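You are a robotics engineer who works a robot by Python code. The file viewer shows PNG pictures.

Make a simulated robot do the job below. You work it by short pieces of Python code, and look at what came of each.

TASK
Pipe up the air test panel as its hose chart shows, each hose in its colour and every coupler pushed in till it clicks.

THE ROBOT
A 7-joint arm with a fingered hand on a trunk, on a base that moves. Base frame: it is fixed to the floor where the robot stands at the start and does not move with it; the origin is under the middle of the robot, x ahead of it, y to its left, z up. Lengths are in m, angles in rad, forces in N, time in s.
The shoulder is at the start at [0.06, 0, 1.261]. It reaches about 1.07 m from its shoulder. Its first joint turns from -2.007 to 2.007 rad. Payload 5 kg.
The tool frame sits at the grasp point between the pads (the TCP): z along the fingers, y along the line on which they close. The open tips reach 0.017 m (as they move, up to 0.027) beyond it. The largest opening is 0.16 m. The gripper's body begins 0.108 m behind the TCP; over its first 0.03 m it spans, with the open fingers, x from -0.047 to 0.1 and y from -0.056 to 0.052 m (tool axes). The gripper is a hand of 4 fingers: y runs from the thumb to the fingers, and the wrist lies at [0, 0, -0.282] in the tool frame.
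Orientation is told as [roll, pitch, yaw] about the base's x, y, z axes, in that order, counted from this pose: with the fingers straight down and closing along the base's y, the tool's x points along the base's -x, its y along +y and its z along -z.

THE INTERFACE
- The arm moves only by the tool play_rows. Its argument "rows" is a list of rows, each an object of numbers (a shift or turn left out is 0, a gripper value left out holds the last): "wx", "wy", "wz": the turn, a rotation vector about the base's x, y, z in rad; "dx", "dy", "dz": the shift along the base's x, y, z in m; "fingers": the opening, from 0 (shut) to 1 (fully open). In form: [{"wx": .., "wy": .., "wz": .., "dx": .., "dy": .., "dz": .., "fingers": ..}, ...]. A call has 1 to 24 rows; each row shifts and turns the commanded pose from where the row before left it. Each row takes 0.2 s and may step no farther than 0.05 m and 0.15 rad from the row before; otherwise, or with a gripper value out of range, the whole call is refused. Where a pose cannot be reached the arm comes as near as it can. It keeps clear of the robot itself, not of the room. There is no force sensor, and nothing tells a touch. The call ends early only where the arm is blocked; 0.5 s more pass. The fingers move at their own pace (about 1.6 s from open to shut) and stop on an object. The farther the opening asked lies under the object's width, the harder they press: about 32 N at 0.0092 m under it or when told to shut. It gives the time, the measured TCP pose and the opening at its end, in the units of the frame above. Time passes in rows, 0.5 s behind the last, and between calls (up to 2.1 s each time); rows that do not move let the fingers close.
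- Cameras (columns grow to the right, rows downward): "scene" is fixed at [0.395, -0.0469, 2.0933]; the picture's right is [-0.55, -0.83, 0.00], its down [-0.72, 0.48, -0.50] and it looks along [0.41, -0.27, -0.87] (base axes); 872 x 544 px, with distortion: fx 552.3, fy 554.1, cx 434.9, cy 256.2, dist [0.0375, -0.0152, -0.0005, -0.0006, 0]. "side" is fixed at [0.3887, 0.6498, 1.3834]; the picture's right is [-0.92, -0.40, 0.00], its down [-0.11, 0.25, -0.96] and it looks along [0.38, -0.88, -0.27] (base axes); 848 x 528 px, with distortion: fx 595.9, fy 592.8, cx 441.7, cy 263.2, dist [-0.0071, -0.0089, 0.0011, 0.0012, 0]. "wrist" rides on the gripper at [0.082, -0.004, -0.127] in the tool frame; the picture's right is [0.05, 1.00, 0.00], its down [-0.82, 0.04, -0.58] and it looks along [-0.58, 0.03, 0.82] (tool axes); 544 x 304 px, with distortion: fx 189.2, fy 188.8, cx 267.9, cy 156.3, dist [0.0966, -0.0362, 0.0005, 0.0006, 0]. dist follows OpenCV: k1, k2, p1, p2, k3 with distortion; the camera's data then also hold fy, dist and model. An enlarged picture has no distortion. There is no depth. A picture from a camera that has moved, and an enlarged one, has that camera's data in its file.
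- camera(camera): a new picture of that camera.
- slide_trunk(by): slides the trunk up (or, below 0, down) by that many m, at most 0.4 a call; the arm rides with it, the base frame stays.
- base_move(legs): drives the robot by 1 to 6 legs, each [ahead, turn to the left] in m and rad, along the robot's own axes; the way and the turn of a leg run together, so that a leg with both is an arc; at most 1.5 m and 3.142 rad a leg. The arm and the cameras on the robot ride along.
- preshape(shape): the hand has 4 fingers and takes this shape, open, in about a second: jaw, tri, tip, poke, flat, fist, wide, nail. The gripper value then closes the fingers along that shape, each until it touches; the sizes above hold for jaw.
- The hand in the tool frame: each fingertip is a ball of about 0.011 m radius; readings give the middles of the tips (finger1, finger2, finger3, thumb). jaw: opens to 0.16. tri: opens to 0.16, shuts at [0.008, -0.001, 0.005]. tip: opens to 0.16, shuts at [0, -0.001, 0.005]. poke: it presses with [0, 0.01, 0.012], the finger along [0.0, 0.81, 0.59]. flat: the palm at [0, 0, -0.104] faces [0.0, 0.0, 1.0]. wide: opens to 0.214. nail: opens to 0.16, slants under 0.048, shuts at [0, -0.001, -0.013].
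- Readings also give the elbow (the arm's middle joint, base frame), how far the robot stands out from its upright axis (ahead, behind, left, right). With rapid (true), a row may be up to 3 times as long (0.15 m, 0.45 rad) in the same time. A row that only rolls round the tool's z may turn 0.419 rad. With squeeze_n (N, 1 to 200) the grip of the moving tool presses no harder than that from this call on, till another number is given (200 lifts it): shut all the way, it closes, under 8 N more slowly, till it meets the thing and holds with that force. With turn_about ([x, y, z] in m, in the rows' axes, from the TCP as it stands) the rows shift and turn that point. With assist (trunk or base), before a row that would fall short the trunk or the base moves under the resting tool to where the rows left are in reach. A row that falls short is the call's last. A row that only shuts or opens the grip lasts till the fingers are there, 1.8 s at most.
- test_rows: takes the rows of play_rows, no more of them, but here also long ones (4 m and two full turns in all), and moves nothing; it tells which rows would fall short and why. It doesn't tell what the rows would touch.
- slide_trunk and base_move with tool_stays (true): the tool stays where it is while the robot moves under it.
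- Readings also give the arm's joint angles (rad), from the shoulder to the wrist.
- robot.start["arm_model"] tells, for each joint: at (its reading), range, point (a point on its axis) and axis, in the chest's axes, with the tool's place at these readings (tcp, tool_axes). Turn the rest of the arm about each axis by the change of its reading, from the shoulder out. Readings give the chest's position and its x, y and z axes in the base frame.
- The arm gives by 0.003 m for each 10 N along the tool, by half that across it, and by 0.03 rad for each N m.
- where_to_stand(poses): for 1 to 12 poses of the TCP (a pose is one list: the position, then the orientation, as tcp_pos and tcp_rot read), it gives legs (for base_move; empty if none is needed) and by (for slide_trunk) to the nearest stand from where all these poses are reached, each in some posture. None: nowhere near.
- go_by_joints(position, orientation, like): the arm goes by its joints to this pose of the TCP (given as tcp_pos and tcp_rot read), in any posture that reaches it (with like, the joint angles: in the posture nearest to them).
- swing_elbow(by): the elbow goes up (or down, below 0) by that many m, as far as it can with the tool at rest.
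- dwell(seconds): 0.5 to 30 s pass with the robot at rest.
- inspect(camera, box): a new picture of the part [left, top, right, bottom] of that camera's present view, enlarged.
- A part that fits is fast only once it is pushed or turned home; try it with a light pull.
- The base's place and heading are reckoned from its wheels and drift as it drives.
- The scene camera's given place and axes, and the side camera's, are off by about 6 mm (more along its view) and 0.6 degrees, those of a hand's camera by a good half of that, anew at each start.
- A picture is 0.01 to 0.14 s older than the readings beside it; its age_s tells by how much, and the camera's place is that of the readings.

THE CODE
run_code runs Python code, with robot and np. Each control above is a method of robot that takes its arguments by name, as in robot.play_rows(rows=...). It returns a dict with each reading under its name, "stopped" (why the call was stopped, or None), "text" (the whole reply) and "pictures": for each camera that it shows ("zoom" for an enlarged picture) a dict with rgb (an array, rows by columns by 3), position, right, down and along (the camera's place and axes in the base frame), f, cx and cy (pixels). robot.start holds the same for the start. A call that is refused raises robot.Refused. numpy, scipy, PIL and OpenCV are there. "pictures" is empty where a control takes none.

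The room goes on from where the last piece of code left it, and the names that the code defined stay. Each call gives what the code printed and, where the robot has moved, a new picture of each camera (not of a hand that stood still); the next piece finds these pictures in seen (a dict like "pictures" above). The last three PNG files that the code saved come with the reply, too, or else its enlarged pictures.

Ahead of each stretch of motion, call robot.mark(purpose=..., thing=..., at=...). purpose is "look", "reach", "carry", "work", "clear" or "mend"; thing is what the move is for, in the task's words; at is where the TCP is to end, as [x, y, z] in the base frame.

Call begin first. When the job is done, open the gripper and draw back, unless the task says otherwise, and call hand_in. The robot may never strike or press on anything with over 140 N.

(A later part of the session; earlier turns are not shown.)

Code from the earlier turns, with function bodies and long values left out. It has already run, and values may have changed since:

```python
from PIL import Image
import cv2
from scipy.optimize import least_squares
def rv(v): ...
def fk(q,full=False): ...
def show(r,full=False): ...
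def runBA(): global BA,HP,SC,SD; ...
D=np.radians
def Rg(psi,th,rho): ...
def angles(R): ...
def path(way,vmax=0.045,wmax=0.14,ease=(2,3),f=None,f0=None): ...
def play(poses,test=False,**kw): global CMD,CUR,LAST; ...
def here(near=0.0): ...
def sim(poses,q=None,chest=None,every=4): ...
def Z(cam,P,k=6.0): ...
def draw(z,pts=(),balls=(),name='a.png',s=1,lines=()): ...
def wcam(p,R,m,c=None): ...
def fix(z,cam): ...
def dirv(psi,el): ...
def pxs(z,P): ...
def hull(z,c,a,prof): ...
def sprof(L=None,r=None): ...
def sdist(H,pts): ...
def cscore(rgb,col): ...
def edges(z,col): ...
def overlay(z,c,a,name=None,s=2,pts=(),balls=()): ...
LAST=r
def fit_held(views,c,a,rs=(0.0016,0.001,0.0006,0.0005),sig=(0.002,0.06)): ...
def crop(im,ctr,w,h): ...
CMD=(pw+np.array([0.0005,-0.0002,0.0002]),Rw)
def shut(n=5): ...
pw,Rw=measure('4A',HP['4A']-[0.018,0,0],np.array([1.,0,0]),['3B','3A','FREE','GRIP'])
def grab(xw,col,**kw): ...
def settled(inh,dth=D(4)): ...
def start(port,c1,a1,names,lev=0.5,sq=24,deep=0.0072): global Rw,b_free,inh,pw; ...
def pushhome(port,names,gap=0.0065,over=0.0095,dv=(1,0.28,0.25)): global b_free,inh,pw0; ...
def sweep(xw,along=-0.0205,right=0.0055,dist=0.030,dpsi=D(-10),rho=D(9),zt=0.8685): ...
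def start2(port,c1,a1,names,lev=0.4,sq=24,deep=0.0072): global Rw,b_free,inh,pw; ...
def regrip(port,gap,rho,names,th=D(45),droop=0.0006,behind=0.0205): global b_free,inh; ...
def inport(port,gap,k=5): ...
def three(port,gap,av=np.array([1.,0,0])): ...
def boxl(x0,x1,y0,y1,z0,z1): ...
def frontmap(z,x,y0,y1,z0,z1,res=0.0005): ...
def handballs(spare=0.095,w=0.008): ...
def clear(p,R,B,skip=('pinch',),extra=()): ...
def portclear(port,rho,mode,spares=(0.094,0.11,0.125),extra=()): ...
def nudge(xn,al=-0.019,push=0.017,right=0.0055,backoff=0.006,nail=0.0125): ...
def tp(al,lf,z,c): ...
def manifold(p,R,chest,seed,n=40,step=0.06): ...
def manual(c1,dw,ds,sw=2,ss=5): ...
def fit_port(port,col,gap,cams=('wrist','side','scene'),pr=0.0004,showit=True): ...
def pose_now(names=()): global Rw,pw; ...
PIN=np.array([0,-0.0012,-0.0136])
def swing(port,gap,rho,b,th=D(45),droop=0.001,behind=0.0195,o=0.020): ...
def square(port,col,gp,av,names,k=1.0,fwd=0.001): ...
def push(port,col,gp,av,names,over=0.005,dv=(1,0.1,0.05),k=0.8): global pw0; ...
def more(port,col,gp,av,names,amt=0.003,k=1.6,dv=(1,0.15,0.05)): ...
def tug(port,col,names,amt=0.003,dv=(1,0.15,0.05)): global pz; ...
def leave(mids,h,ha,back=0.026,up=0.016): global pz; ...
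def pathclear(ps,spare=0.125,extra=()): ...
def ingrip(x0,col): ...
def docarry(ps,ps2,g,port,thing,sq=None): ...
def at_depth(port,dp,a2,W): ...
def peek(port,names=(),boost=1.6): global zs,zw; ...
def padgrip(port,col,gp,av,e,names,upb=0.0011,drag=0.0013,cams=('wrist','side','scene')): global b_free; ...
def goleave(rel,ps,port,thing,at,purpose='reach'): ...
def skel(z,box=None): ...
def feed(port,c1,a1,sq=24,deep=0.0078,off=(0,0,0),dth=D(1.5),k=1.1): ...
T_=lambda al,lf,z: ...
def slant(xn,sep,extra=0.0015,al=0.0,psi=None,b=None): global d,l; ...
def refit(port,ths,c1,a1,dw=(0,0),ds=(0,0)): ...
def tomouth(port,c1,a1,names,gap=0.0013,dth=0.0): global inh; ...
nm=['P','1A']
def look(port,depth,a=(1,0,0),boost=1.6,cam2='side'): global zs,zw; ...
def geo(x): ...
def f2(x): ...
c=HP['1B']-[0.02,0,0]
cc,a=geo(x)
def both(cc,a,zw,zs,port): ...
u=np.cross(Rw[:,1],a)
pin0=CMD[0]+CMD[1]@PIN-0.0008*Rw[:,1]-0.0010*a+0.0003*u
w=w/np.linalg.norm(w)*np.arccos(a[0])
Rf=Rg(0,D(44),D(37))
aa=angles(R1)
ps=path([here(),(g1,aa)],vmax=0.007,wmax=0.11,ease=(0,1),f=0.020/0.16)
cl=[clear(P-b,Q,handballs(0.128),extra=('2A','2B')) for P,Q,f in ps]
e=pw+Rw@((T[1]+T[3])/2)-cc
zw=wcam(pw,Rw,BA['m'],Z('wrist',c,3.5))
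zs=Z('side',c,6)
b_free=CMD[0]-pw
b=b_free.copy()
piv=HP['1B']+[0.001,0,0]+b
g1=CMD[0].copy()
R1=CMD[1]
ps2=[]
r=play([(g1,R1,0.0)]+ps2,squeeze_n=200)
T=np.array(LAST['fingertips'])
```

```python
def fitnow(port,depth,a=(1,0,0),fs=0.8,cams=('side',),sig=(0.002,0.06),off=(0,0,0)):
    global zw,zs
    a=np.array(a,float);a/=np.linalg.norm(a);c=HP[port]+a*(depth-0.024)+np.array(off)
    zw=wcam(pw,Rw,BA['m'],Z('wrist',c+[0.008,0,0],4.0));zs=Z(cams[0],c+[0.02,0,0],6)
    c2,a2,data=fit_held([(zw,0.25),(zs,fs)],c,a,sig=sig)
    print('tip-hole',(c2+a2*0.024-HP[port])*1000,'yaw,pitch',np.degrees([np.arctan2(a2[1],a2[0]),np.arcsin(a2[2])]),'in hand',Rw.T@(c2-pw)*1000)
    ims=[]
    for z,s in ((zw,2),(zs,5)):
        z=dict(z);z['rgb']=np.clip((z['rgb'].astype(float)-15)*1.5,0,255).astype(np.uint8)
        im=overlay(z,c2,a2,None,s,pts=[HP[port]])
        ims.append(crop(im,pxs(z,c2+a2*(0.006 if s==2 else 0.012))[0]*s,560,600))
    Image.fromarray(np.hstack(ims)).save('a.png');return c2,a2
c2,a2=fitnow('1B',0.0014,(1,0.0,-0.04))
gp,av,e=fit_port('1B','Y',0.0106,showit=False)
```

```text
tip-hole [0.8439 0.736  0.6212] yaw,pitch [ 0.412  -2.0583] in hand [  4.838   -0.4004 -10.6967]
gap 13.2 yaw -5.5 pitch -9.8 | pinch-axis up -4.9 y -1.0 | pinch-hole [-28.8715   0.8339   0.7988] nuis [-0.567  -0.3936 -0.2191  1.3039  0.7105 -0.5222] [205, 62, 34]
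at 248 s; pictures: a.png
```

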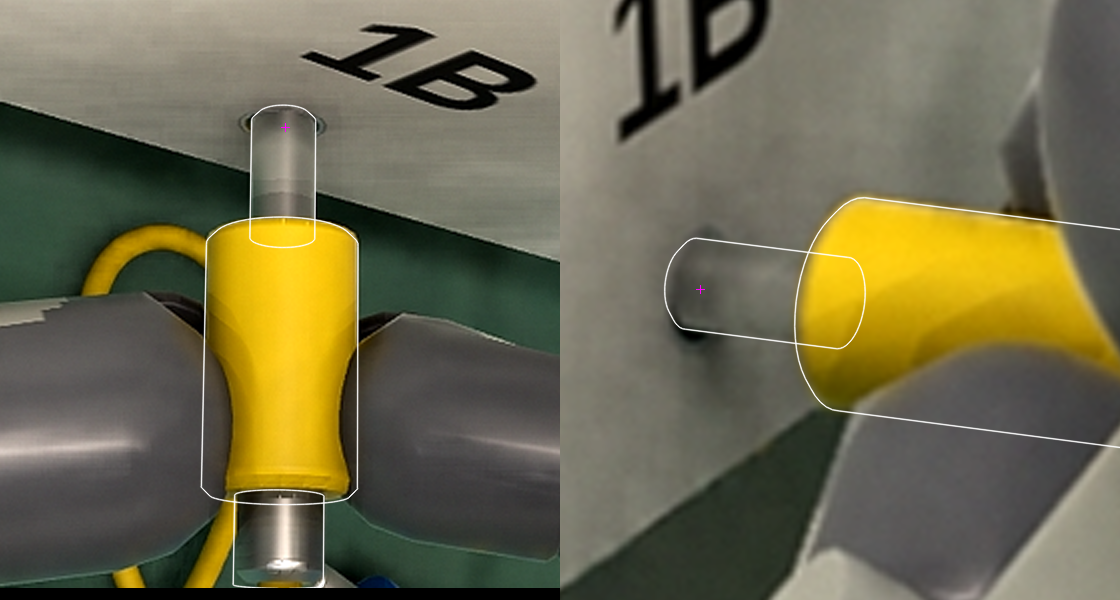

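```python
p0,R0c=CMD;p1=p0+[0.0003,-0.0005,-0.0010]
r=play([(p1,R0c,None),(p1+[0.0015,0,0],R0c,None),(p1+[0.0035,0,0],R0c,None),(p1+[0.0052,0,0],R0c,None)]);show(r)
pose_now(nm);c2,a2=fitnow('1B',0.006)
gp,av,e=fit_port('1B','Y',0.006,showit=False)
```

```text
t 249.6 stop None tcp [ 0.934  -0.3006  0.937 ] rot [ 0.805  0.588 -2.614] w 0.0089
 tips [[0.0297, 0.105, 0.0001], [0.0004, 0.0141, -0.0131], [-0.0304, 0.1, 0.0031], [0.0005, -0.0162, -0.0157]]
 q [0.045, 0.969, -0.375, 1.829, 0.258, -0.609, 1.232] elbow [0.5921, -0.0288, 1.435] chest [0.1913, 0.0003, 1.2456]
P [ 3.9 -4.5] | 1A [ 6.2 -0.4] | 
cmd-meas [3.2002 2.4111 2.7079]
tip-hole [5.7349 0.4289 0.0259] yaw,pitch [ 0.738  -1.0951] in hand [  4.8558  -0.3844 -10.8824]
gap 8.8 yaw -6.6 pitch -11.2 | pinch-axis up -5.9 y -1.2 | pinch-hole [-23.8725   0.318   -0.3359] nuis [-0.6637 -0.4368 -0.3305  1.4388  0.8773 -0.5412] [215, 57, 31]
at 250 s; pictures: scene, wrist, side, a.png
```

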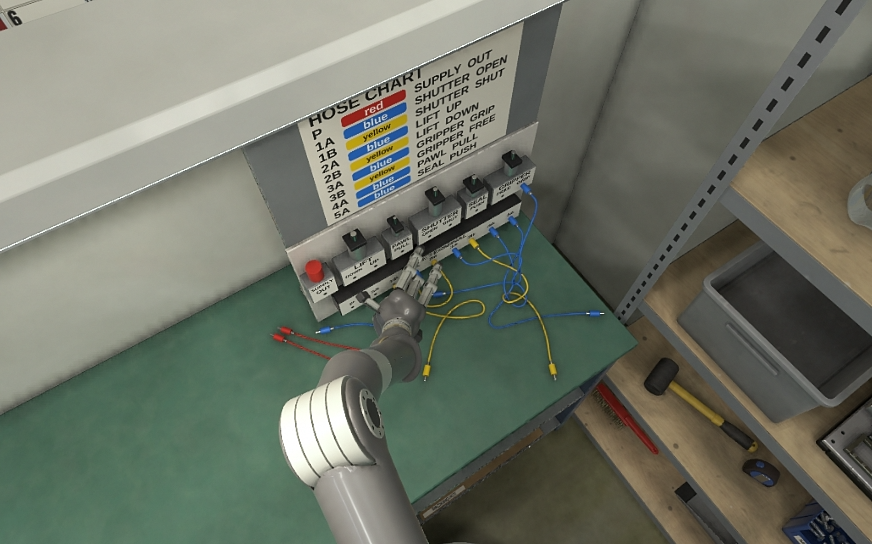

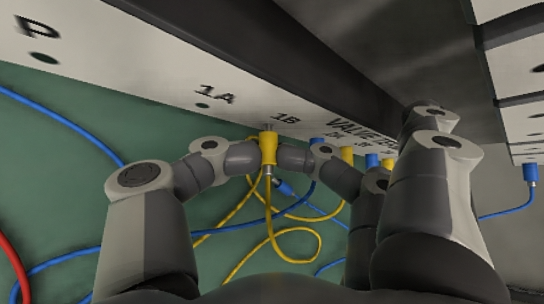

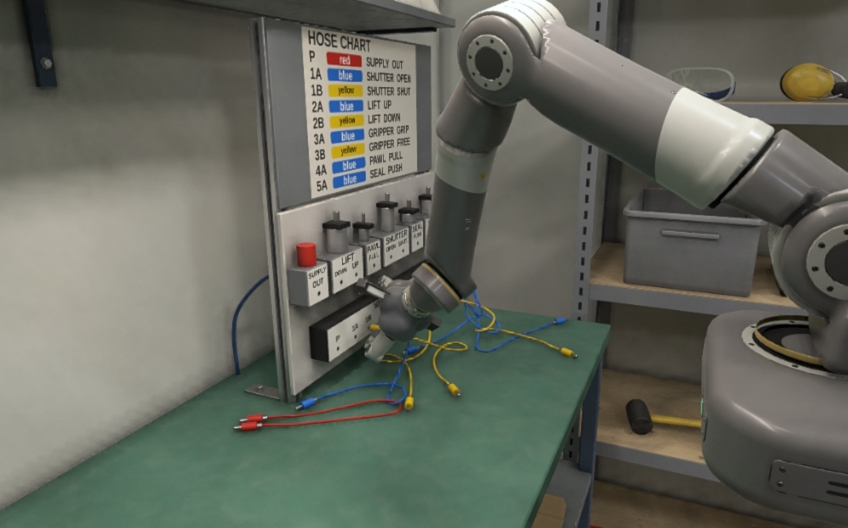

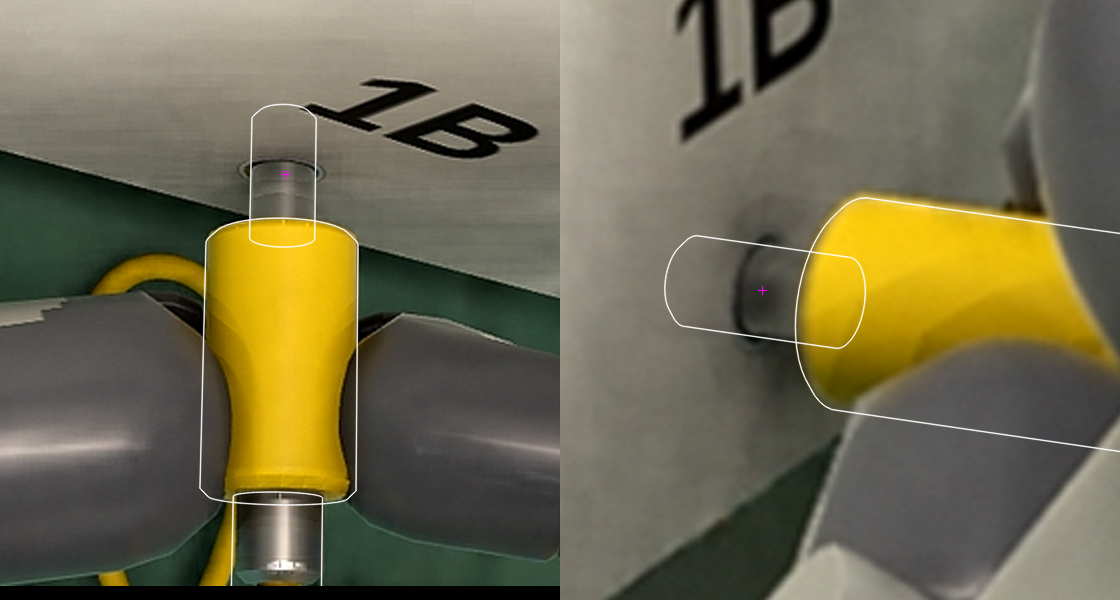

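```python
c2,a2=fitnow('1B',0.0057,(1,0.03,-0.05),fs=1.0,sig=(0.002,0.2))
```

```text
tip-hole [5.8495 0.6173 0.2224] yaw,pitch [ 1.7681 -0.0989] in hand [  4.7174  -0.3227 -10.5676]
at 250 s; pictures: a.png
```

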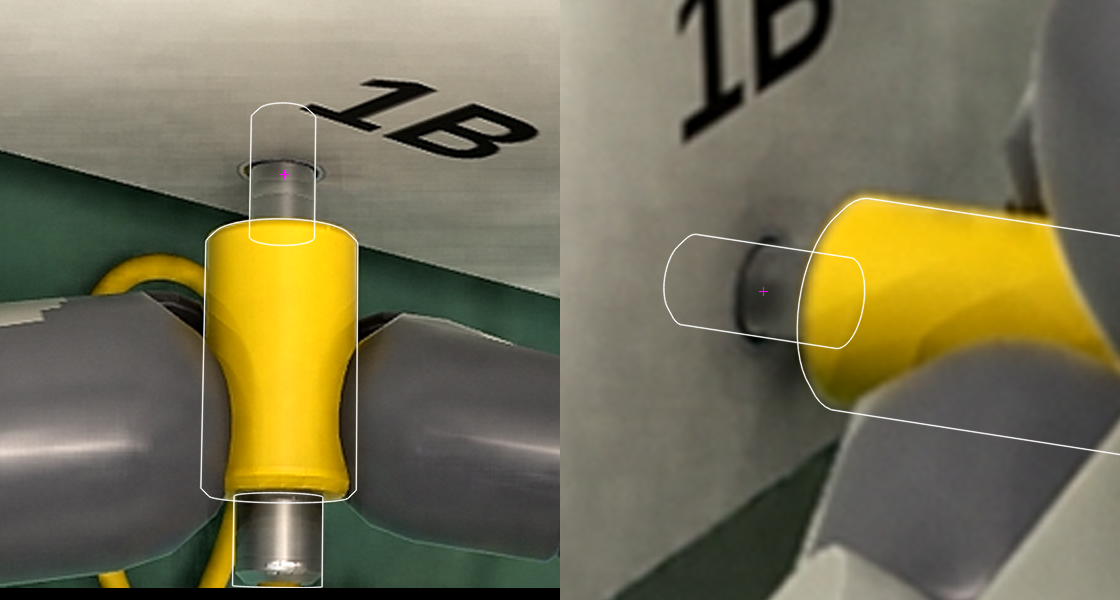

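```python
def fit2(port,col,gap,a0=(1,0,0),cams=('wrist','side','scene'),pr=0.0004,showit=True):
    piv=HP[port]+[0.003,0,0];c=piv-[gap+0.015,0,0]
    V=[wcam(pw,Rw,BA['m'],Z('wrist',c,4.5)) if k=='wrist' else Z(k,c,6) for k in cams]
    S=[cscore(z['rgb'],col).astype(np.float32) for z in V]
    E=[edges(z,col) for z in V];sc=[((c-z['position'])@z['along'])/z['f'] for z in V]
    a0=np.array(a0,float);a0/=np.linalg.norm(a0)
    x=np.r_[gap,np.arctan2(a0[1],a0[0]),np.arcsin(a0[2]),np.zeros(2*len(V))]
    def geo(x): a=dirv(x[1],x[2]);return piv-a*(x[0]+0.015),a
    def dist(x,i,e):
        cc,a=geo(x);return sdist(hull(V[i],cc,a,sprof()),e-x[3+2*i:5+2*i]/sc[i])*sc[i]
    sg=np.sign(dist(x,0,np.array([[-1e4,-1e4]]))[0])
    Ns=[]
    for s_,e in zip(S,E):
        g=cv2.GaussianBlur(s_,(0,0),1.2);gx=cv2.Sobel(g,cv2.CV_32F,1,0);gy=cv2.Sobel(g,cv2.CV_32F,0,1)
        if len(e)==0: Ns.append(e);continue
        ii=np.clip(np.round(e).astype(int),0,[s_.shape[1]-1,s_.shape[0]-1]);n=-np.c_[gx[ii[:,1],ii[:,0]],gy[ii[:,1],ii[:,0]]];Ns.append(n/(np.linalg.norm(n,axis=1)[:,None]+1e-9))
    for gate,s0 in((0.003,0.0008),(0.0015,0.0004),(0.0008,0.0002),(0.0005,0.00015)):
        sel=[]
        for i,e in enumerate(E):
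            if len(e)==0: sel.append(e);continue
            dd=sg*dist(x,i,e);k=np.abs(dd)<gate
            if k.sum():
                dn=(sg*dist(x,i,e[k]+Ns[i][k]*0.7)-dd[k])/(0.7*sc[i]);sel.append(e[k][dn>np.cos(D(12))])
            else: sel.append(e[k])
        def f(x):
            r=[]
            for i,e in enumerate(sel):
                if len(e)>5:
                    dd=sg*dist(x,i,e)/s0;dd=np.sign(dd)*np.sqrt(2*np.log1p(dd**2/2));r.append(dd*np.sqrt(25/max(len(e),60)))
            return np.concatenate(r+[x[3:]/pr,x[1:3]/0.15])
        x=least_squares(f,x,x_scale=np.r_[.001,.03,.03,[.001]*(2*len(V))],max_nfev=30).x
    cc,a=geo(x)
    T=np.array(LAST['fingertips']);mid=pw+Rw@((T[1]+T[3])/2);e=mid-cc;u=np.cross(Rw[:,1],[1,0,0]);al=e@a
    e=e-a*(e@a)
    print('gap %.1f yaw %.1f pitch %.1f | pinch-axis up %.1f y %.1f along %.1f| pinch-hole'%(x[0]*1000,*np.degrees(x[1:3]),e@u*1000,e@Rw[:,1]*1000,al*1000),(mid-HP[port])*1000,'nuis',x[3:]*1000,[len(s) for s in sel])
    if showit:
        ims=[]
        for i,z in enumerate(V):
            z=dict(z);z['cx']+=x[3+2*i]/sc[i];z['cy']+=x[4+2*i]/sc[i];s=int(round(sc[i]/0.000075));z['rgb']=np.clip((z['rgb'].astype(float)-10)*1.3,0,255).astype(np.uint8)
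            im=overlay(z,cc,a,None,s,pts=[HP[port]])
            for q in sel[i][::2]: cv2.circle(im,(int((q[0]+.5)*s),int((q[1]+.5)*s)),1,(255,0,0),-1)
            ims.append(crop(im,pxs(z,cc+a*0.003)[0]*s,480,560))
        Image.fromarray(np.hstack(ims)).save('a.png')
    return x[0],a,e
gp,av,e=fit2('1B','Y',0.0062)
```

```text
gap 5.6 yaw 4.2 pitch 1.9 | pinch-axis up 1.8 y -1.5 along -6.2| pinch-hole [-23.8725   0.318   -0.3359] nuis [-0.3918 -0.036   0.0392 -0.4649 -0.3445  0.3262] [221, 74, 27]
at 250 s; pictures: a.png
```

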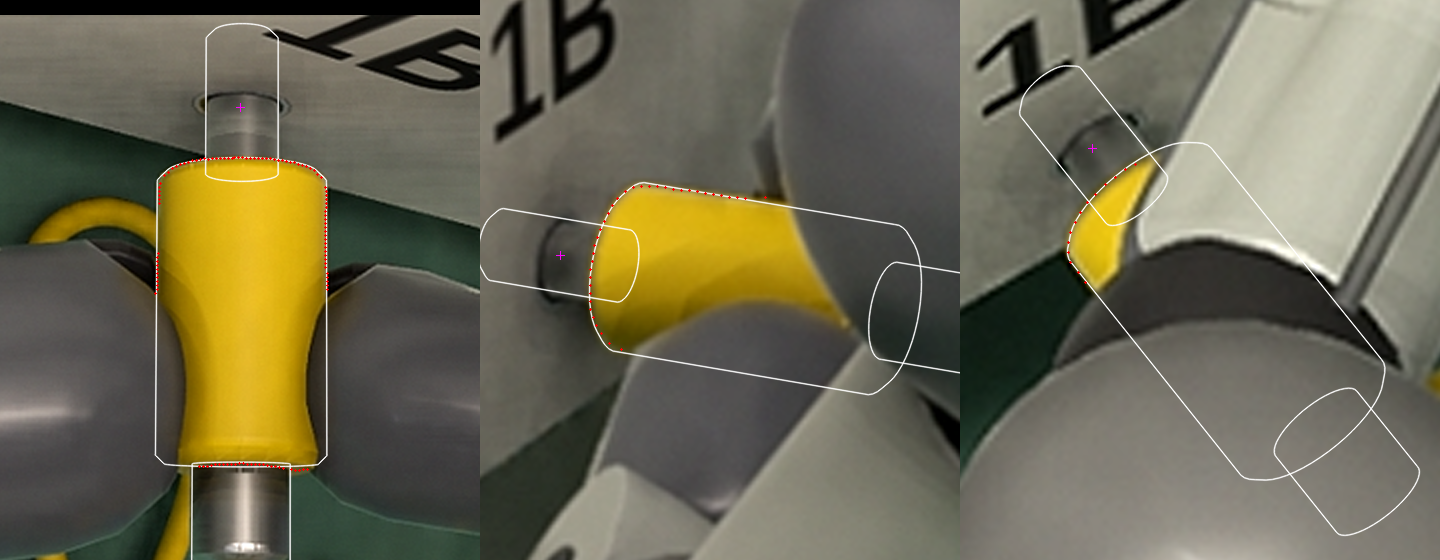

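```python
fit_port_old=fit_port
fit_port=lambda port,col,gap,cams=('wrist','side','scene'),pr=0.0004,showit=True: fit2(port,col,gap,(1,0,0),cams,pr,showit)
gp,av,e=push('1B','Y',0.0059,np.array([1,0.022,-0.004]),nm,over=0.009,dv=(1,0.12,0.02),k=0.9)
```

```text
t 250.5 stop None tcp [ 0.9409 -0.2999  0.9377] rot [ 0.802  0.587 -2.621] w 0.0099
 tips [[0.0297, 0.105, 0.0001], [-0.0002, 0.0142, -0.0136], [-0.0304, 0.1, 0.0031], [-0.0006, -0.0164, -0.0162]]
 q [0.04, 0.983, -0.377, 1.798, 0.265, -0.579, 1.22] elbow [0.5952, -0.0265, 1.4301] chest [0.1895, -0.0008, 1.2452]
P [ 0.7 -5.4] | 1A [ 2.9 -1.6] | 
cmd-meas [9.938  4.3051 2.7607]
hand moved [7.1622 0.3166 0.1265]
gap -1.0 yaw 4.2 pitch 2.0 | pinch-axis up 1.5 y -1.5 along -6.5| pinch-hole [-17.6136   0.5679  -0.379 ] nuis [-0.1255  0.1052  0.002  -0.1902 -0.0849 -0.0747] [241, 68, 14]
at 251 s; pictures: scene, wrist, side, a.png
```

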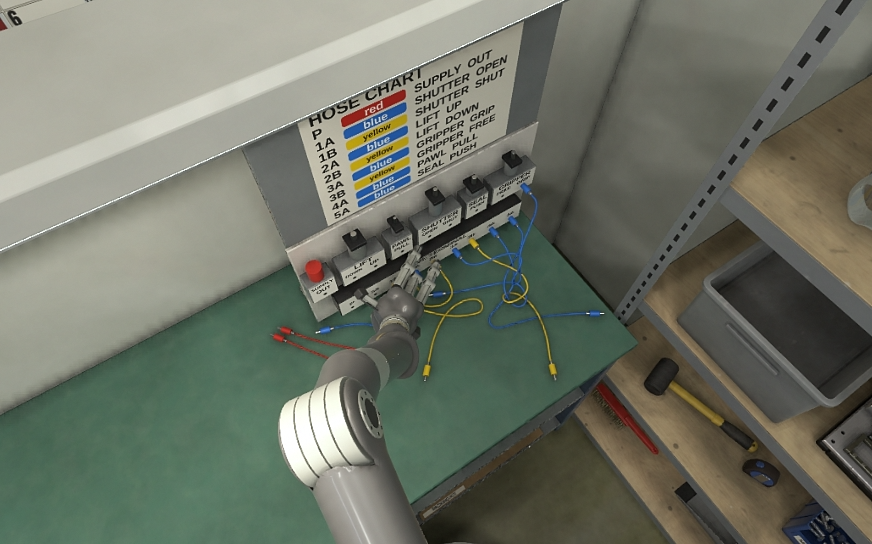

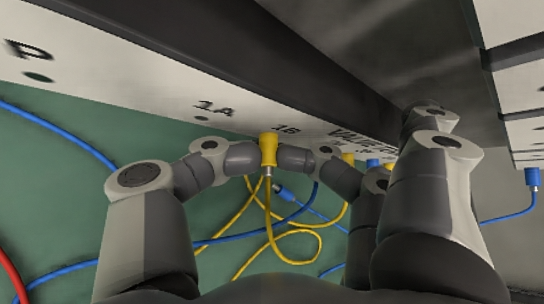

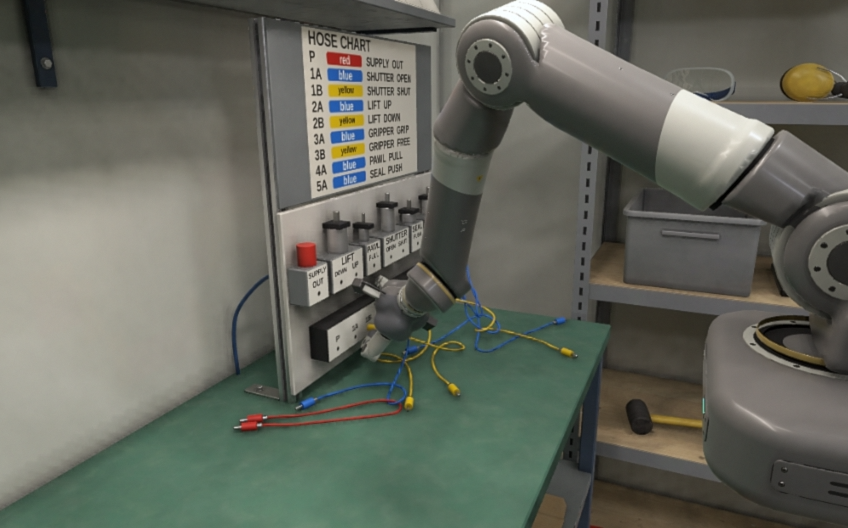

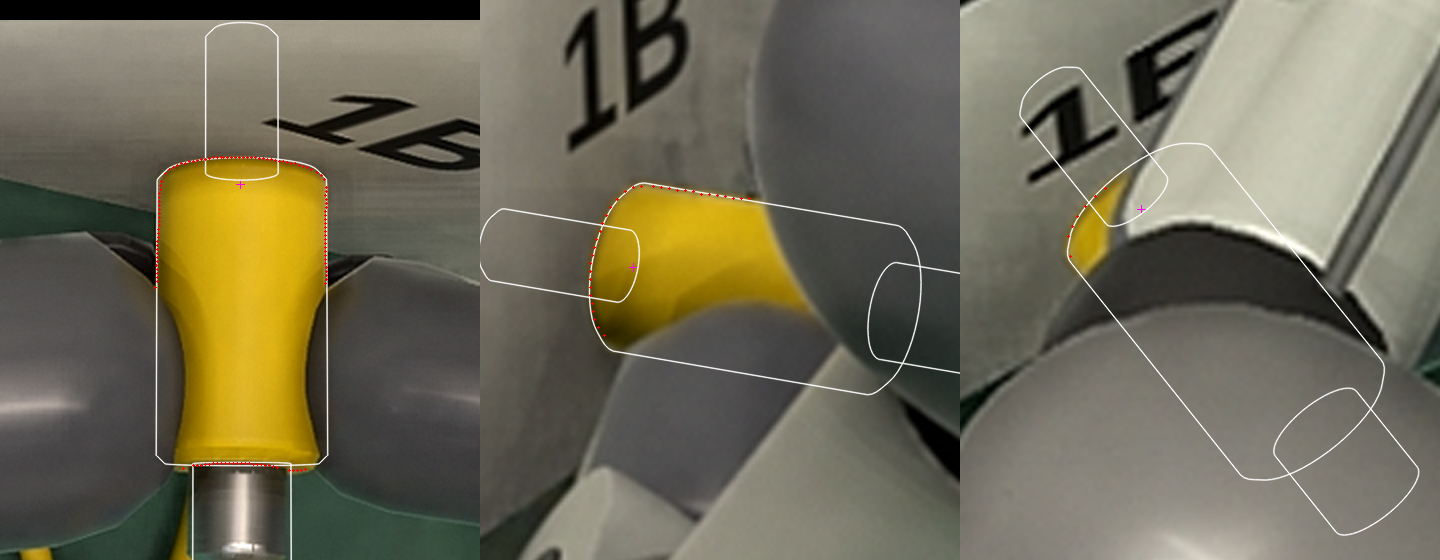

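```python
gp,av,e=tug('1B','Y',nm)
```

```text
t 251.3 stop None tcp [ 0.9405 -0.3003  0.9368] rot [ 0.81   0.591 -2.608] w 0.0084
 tips [[0.0297, 0.105, 0.0001], [-0.0002, 0.0139, -0.0129], [-0.0304, 0.1, 0.0031], [-0.0002, -0.0162, -0.0151]]
 q [0.051, 0.976, -0.37, 1.812, 0.258, -0.604, 1.225] elbow [0.5879, -0.0317, 1.431] chest [0.1921, -0.0007, 1.247]
P [  4.2 -18.3] | 1A [10.  -8.4] | 
cmd-meas [-3.3944  1.1912  1.5228]
gap -1.1 yaw 5.2 pitch 3.0 | pinch-axis up 0.5 y -1.5 along -6.7| pinch-hole [-17.558   -0.4022  -1.5765] nuis [-0.2129  0.0144  0.0443 -0.2478 -0.0792  0.0182] [253, 76, 24]
at 251 s; pictures: scene, wrist, side, a.png
```

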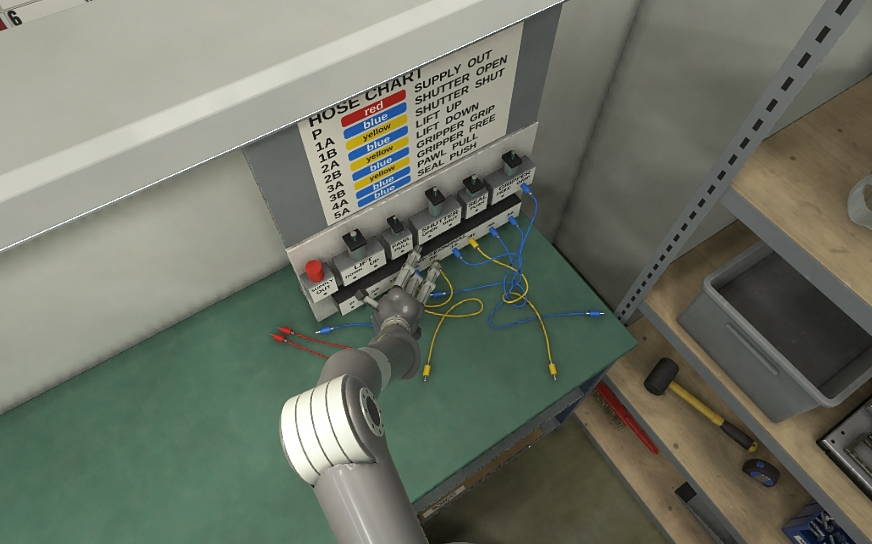

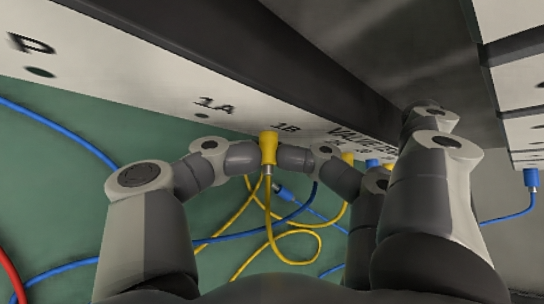

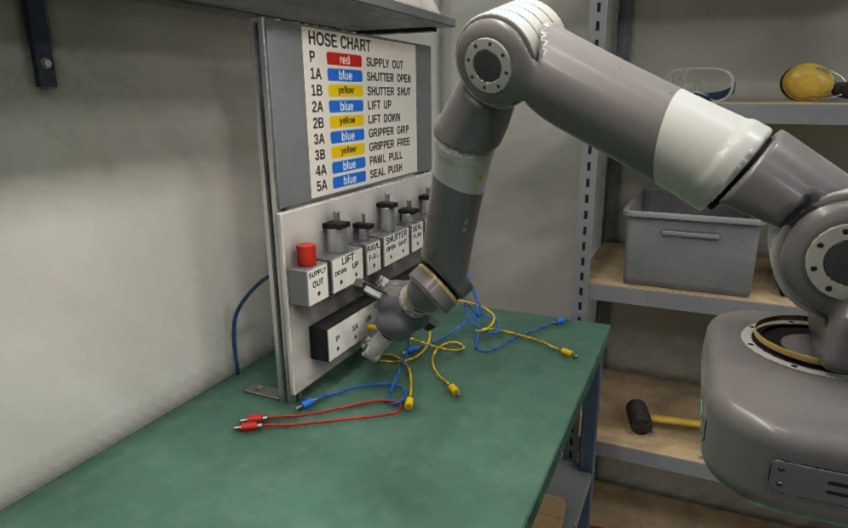

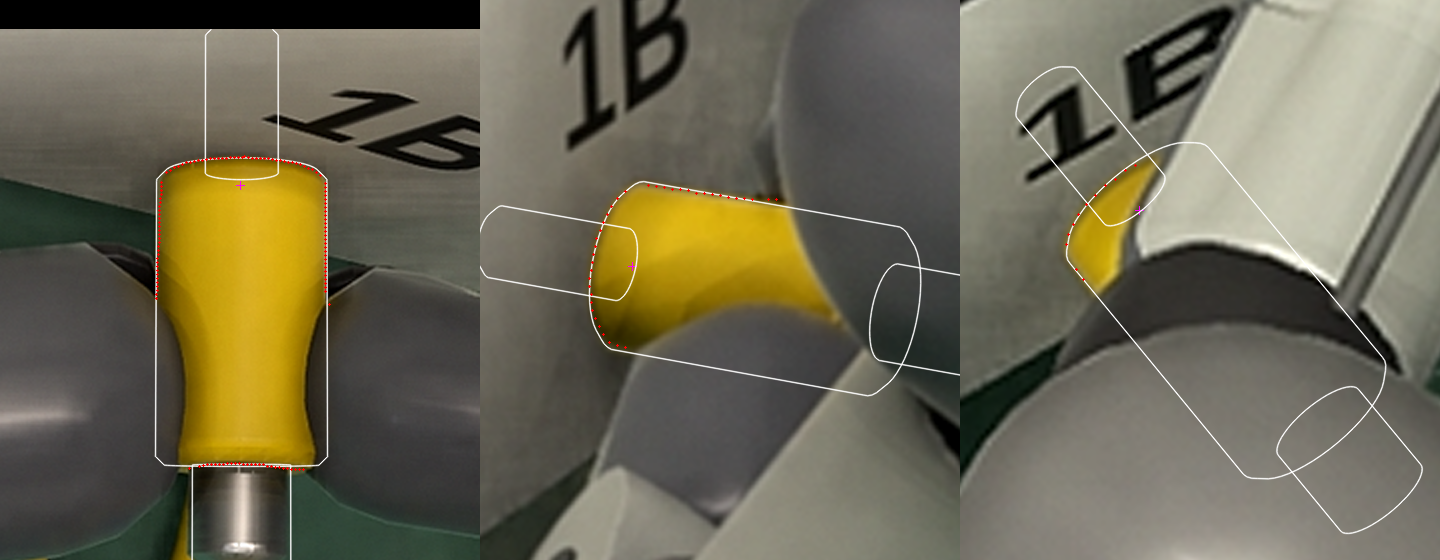

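```python
print({k:v for k,v in robot.start.items() if k in('stands out','chest position','text')})
q=np.array(LAST['joint angles']);ch=np.array(LAST['chest position'])
P,Q,pts,ax=fk(q,True);pts=pts+ch;print(pts,P+ch)
wr=pw-0.282*Rw[:,2];print(wr)
fa=ax[4]
balls=[(pw-t*Rw[:,2],r) for t,r in((0.135,0.055),(0.18,0.035),(0.212,0.045),(0.282,0.05))]+[(wr-fa*t,0.045) for t in(0.08,0.16,0.24)]
ims=[]
for cam in('side','scene'):
    z=Z(cam,wr-fa*0.02+Rw[:,2]*0.05,2.2 if cam=='side' else 2.8)
    z['rgb']=np.clip((z['rgb'].astype(float)-5)*1.4,0,255).astype(np.uint8)
    draw(z,[wr,pw+Rw@np.array([-0.07,0,-0.14])],balls,cam+'.png',2)
```

```text
{'text': 'time: 0.0\ntcp_pos: [0.3687, -0.5233, 1.2194]\ntcp_rot: [0.001, 0.0, -0.001]\nwidth: 0.1601\nshape: jaw\nfingertips: [[0.0302, 0.0892, 0.0062], [0.0002, 0.0897, 0.0076], [-0.0301, 0.0893, 0.0066], [-0.0007, -0.0927, 0.0034]]\njoint angles: [0.471, 0.654, -0.897, 1.37, 0.024, 1.62, 2.855]\nelbow: [0.2745, -0.1437, 1.552]\ntrunk travel left (down, up): [-0.87, 0.12]\nrobot x, y, heading: [-0.0011, 0.002, -0.003]\nstands out: [0.43, 0.302, 0.345, 0.632]\nchest position: [0.0002, 0.0006, 1.2612]\nchest axes: [[1.0, 0.0, 0.0], [0.0, 1.0, 0.0001], [0.0, -0.0001, 1.0]]', 'stands out': [0.43, 0.302, 0.345, 0.632], 'chest position': [0.0002, 0.0006, 1.2612]}
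[[ 0.252  -0.0006  1.1471]
 [ 0.252  -0.0006  1.2471]
 [ 0.348  -0.0055  1.3121]
 [ 0.5919 -0.0322  1.4333]
 [ 0.6651 -0.0836  1.3363]
 [ 0.7428 -0.1816  1.1002]
 [ 0.7917 -0.2118  1.0601]] [ 0.9392 -0.3031  0.9388]
[ 0.7431 -0.1799  1.0968]
at 251 s; pictures: side.png, scene.png
```

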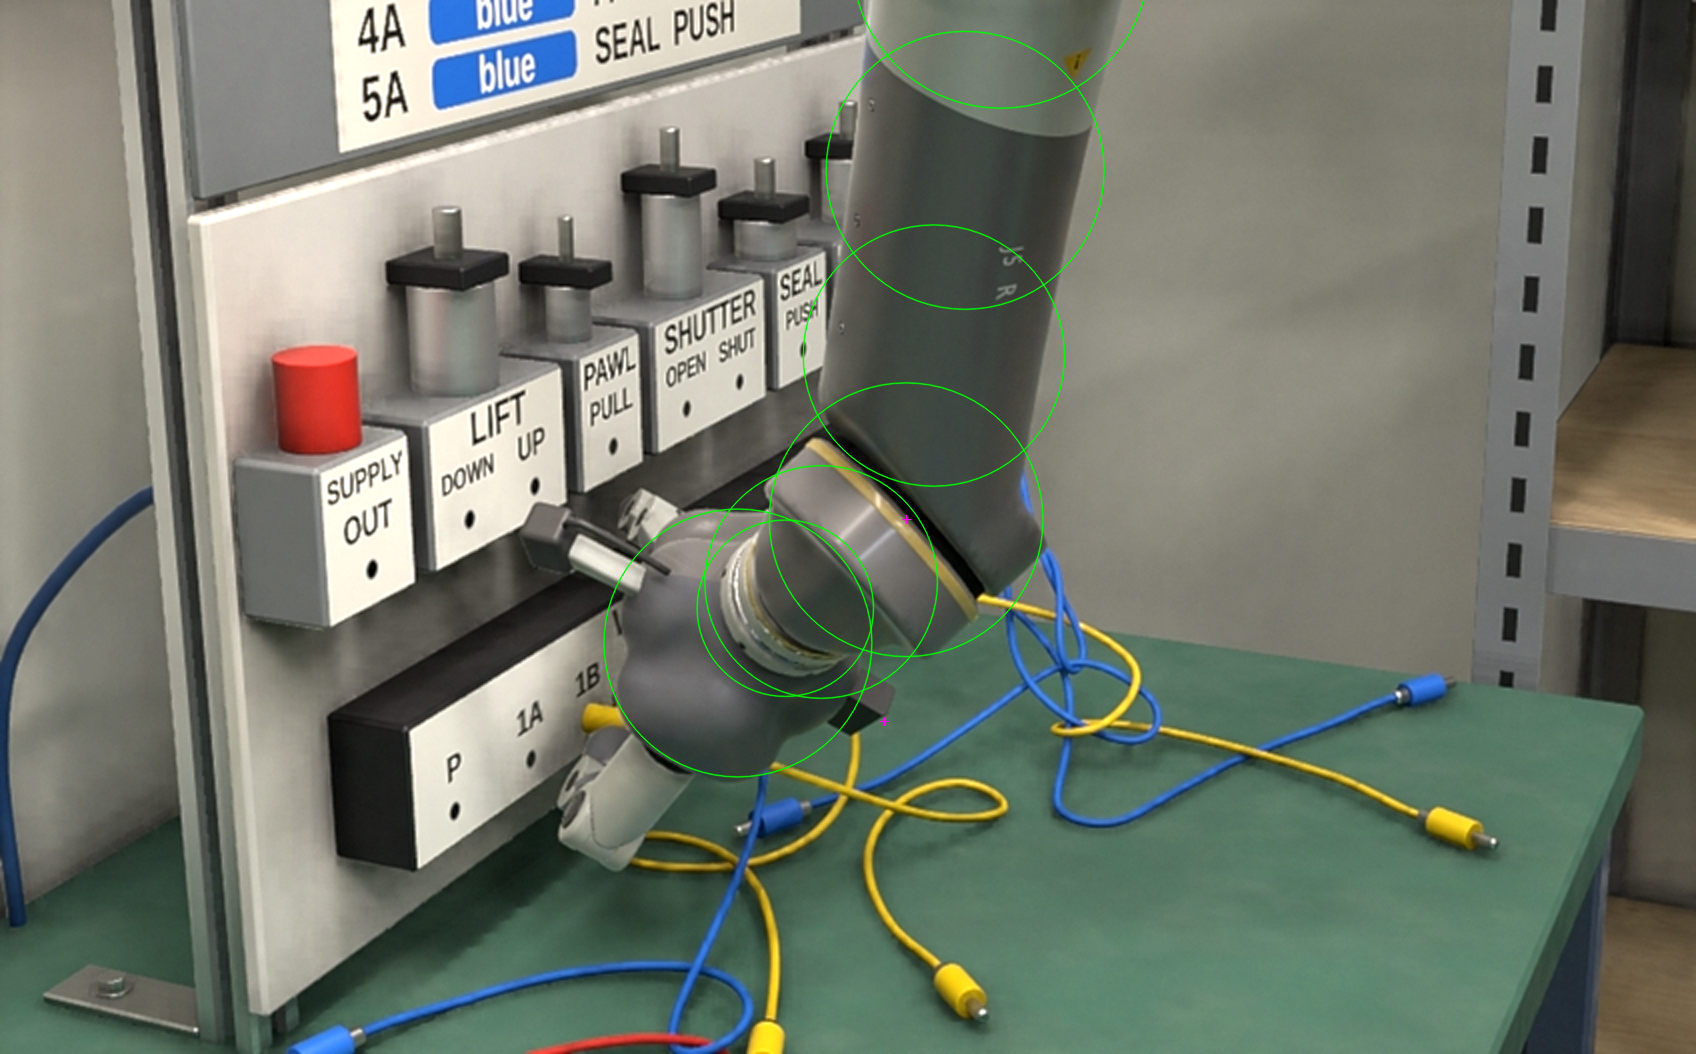

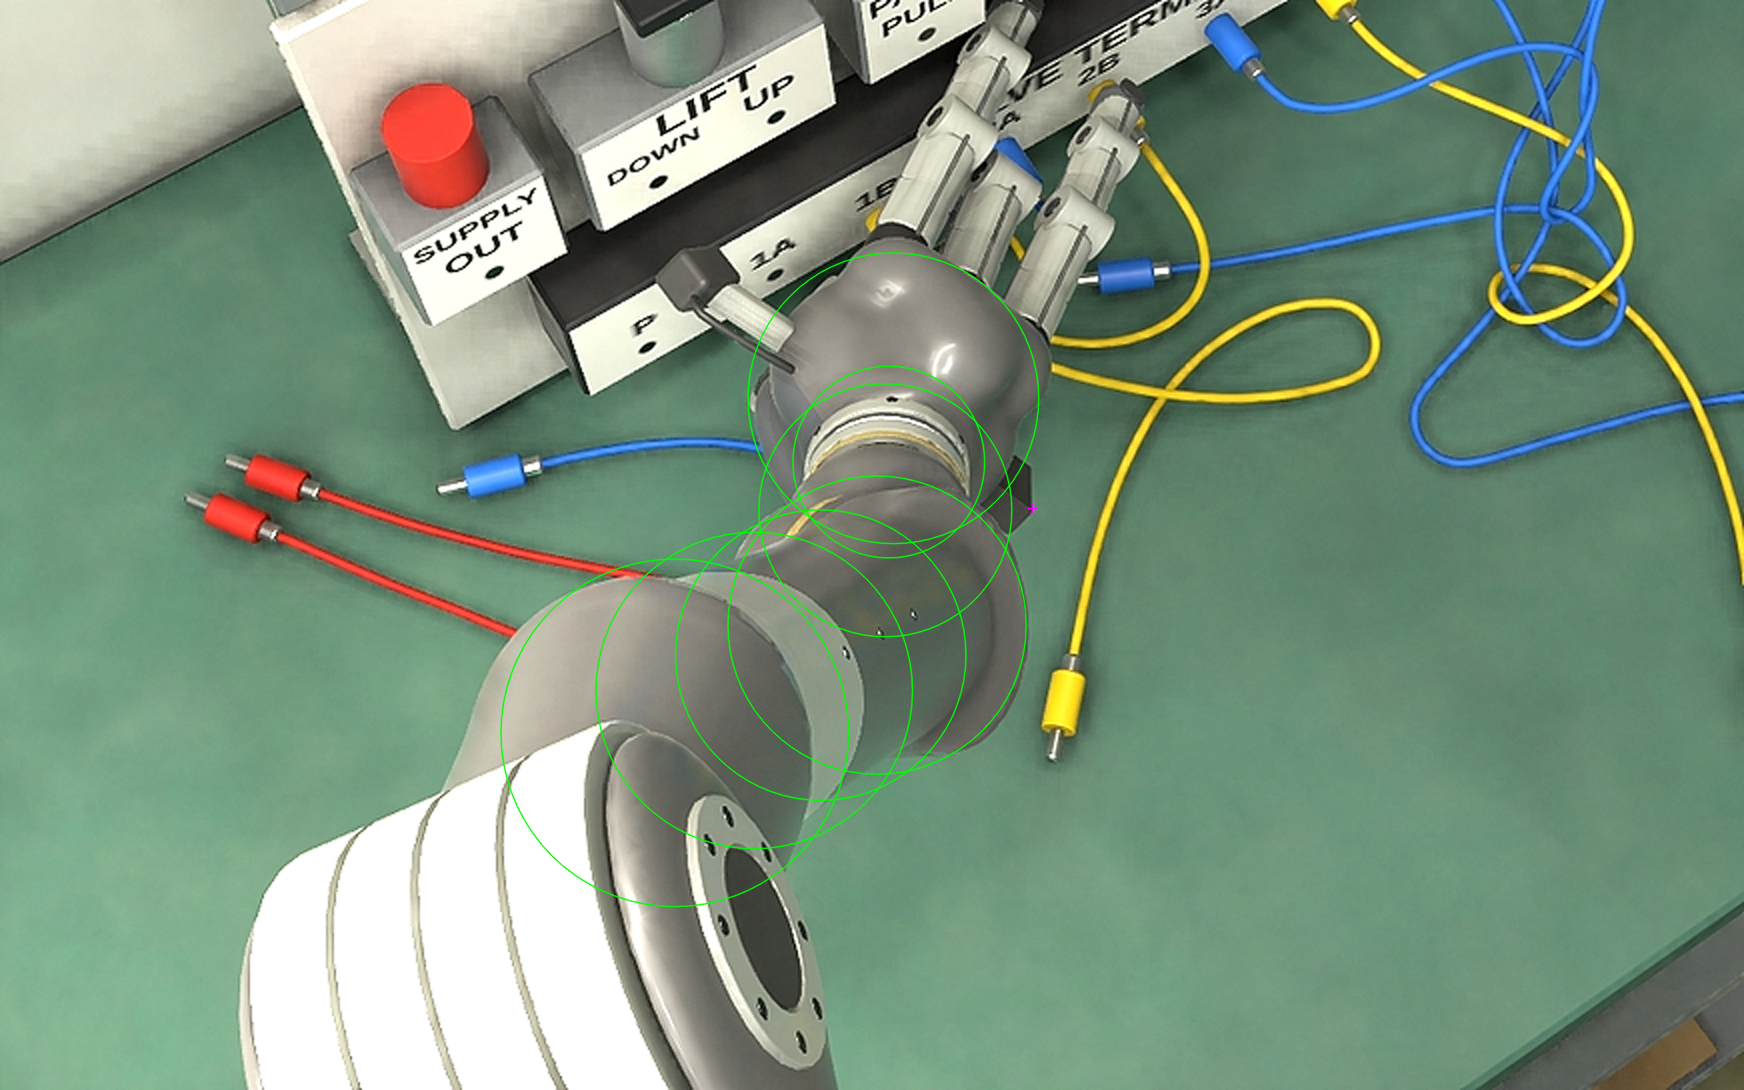

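```python
z1=fix(robot.inspect(camera='scene',box=[340,340,660,544])['pictures']['zoom'],'scene')
z2=fix(robot.inspect(camera='side',box=[480,310,830,528])['pictures']['zoom'],'side')
for z,n in((z1,'scene.png'),(z2,'side.png')):
    z['rgb']=np.clip((z['rgb'].astype(float)/255)**0.6*255,0,255).astype(np.uint8)
    L=[(np.array([0.535,-0.711,0.8605]),np.array([0.535,0.0,0.8605]))]+[(np.array([xx,-0.7,zz]),np.array([xx,0.0,zz])) for xx,zz in((0.535,0.2),(0.535,0.0))]
    draw(z,[],[],n,1.5,lines=L)
```

```text
at 251 s; pictures: scene.png, side.png
```

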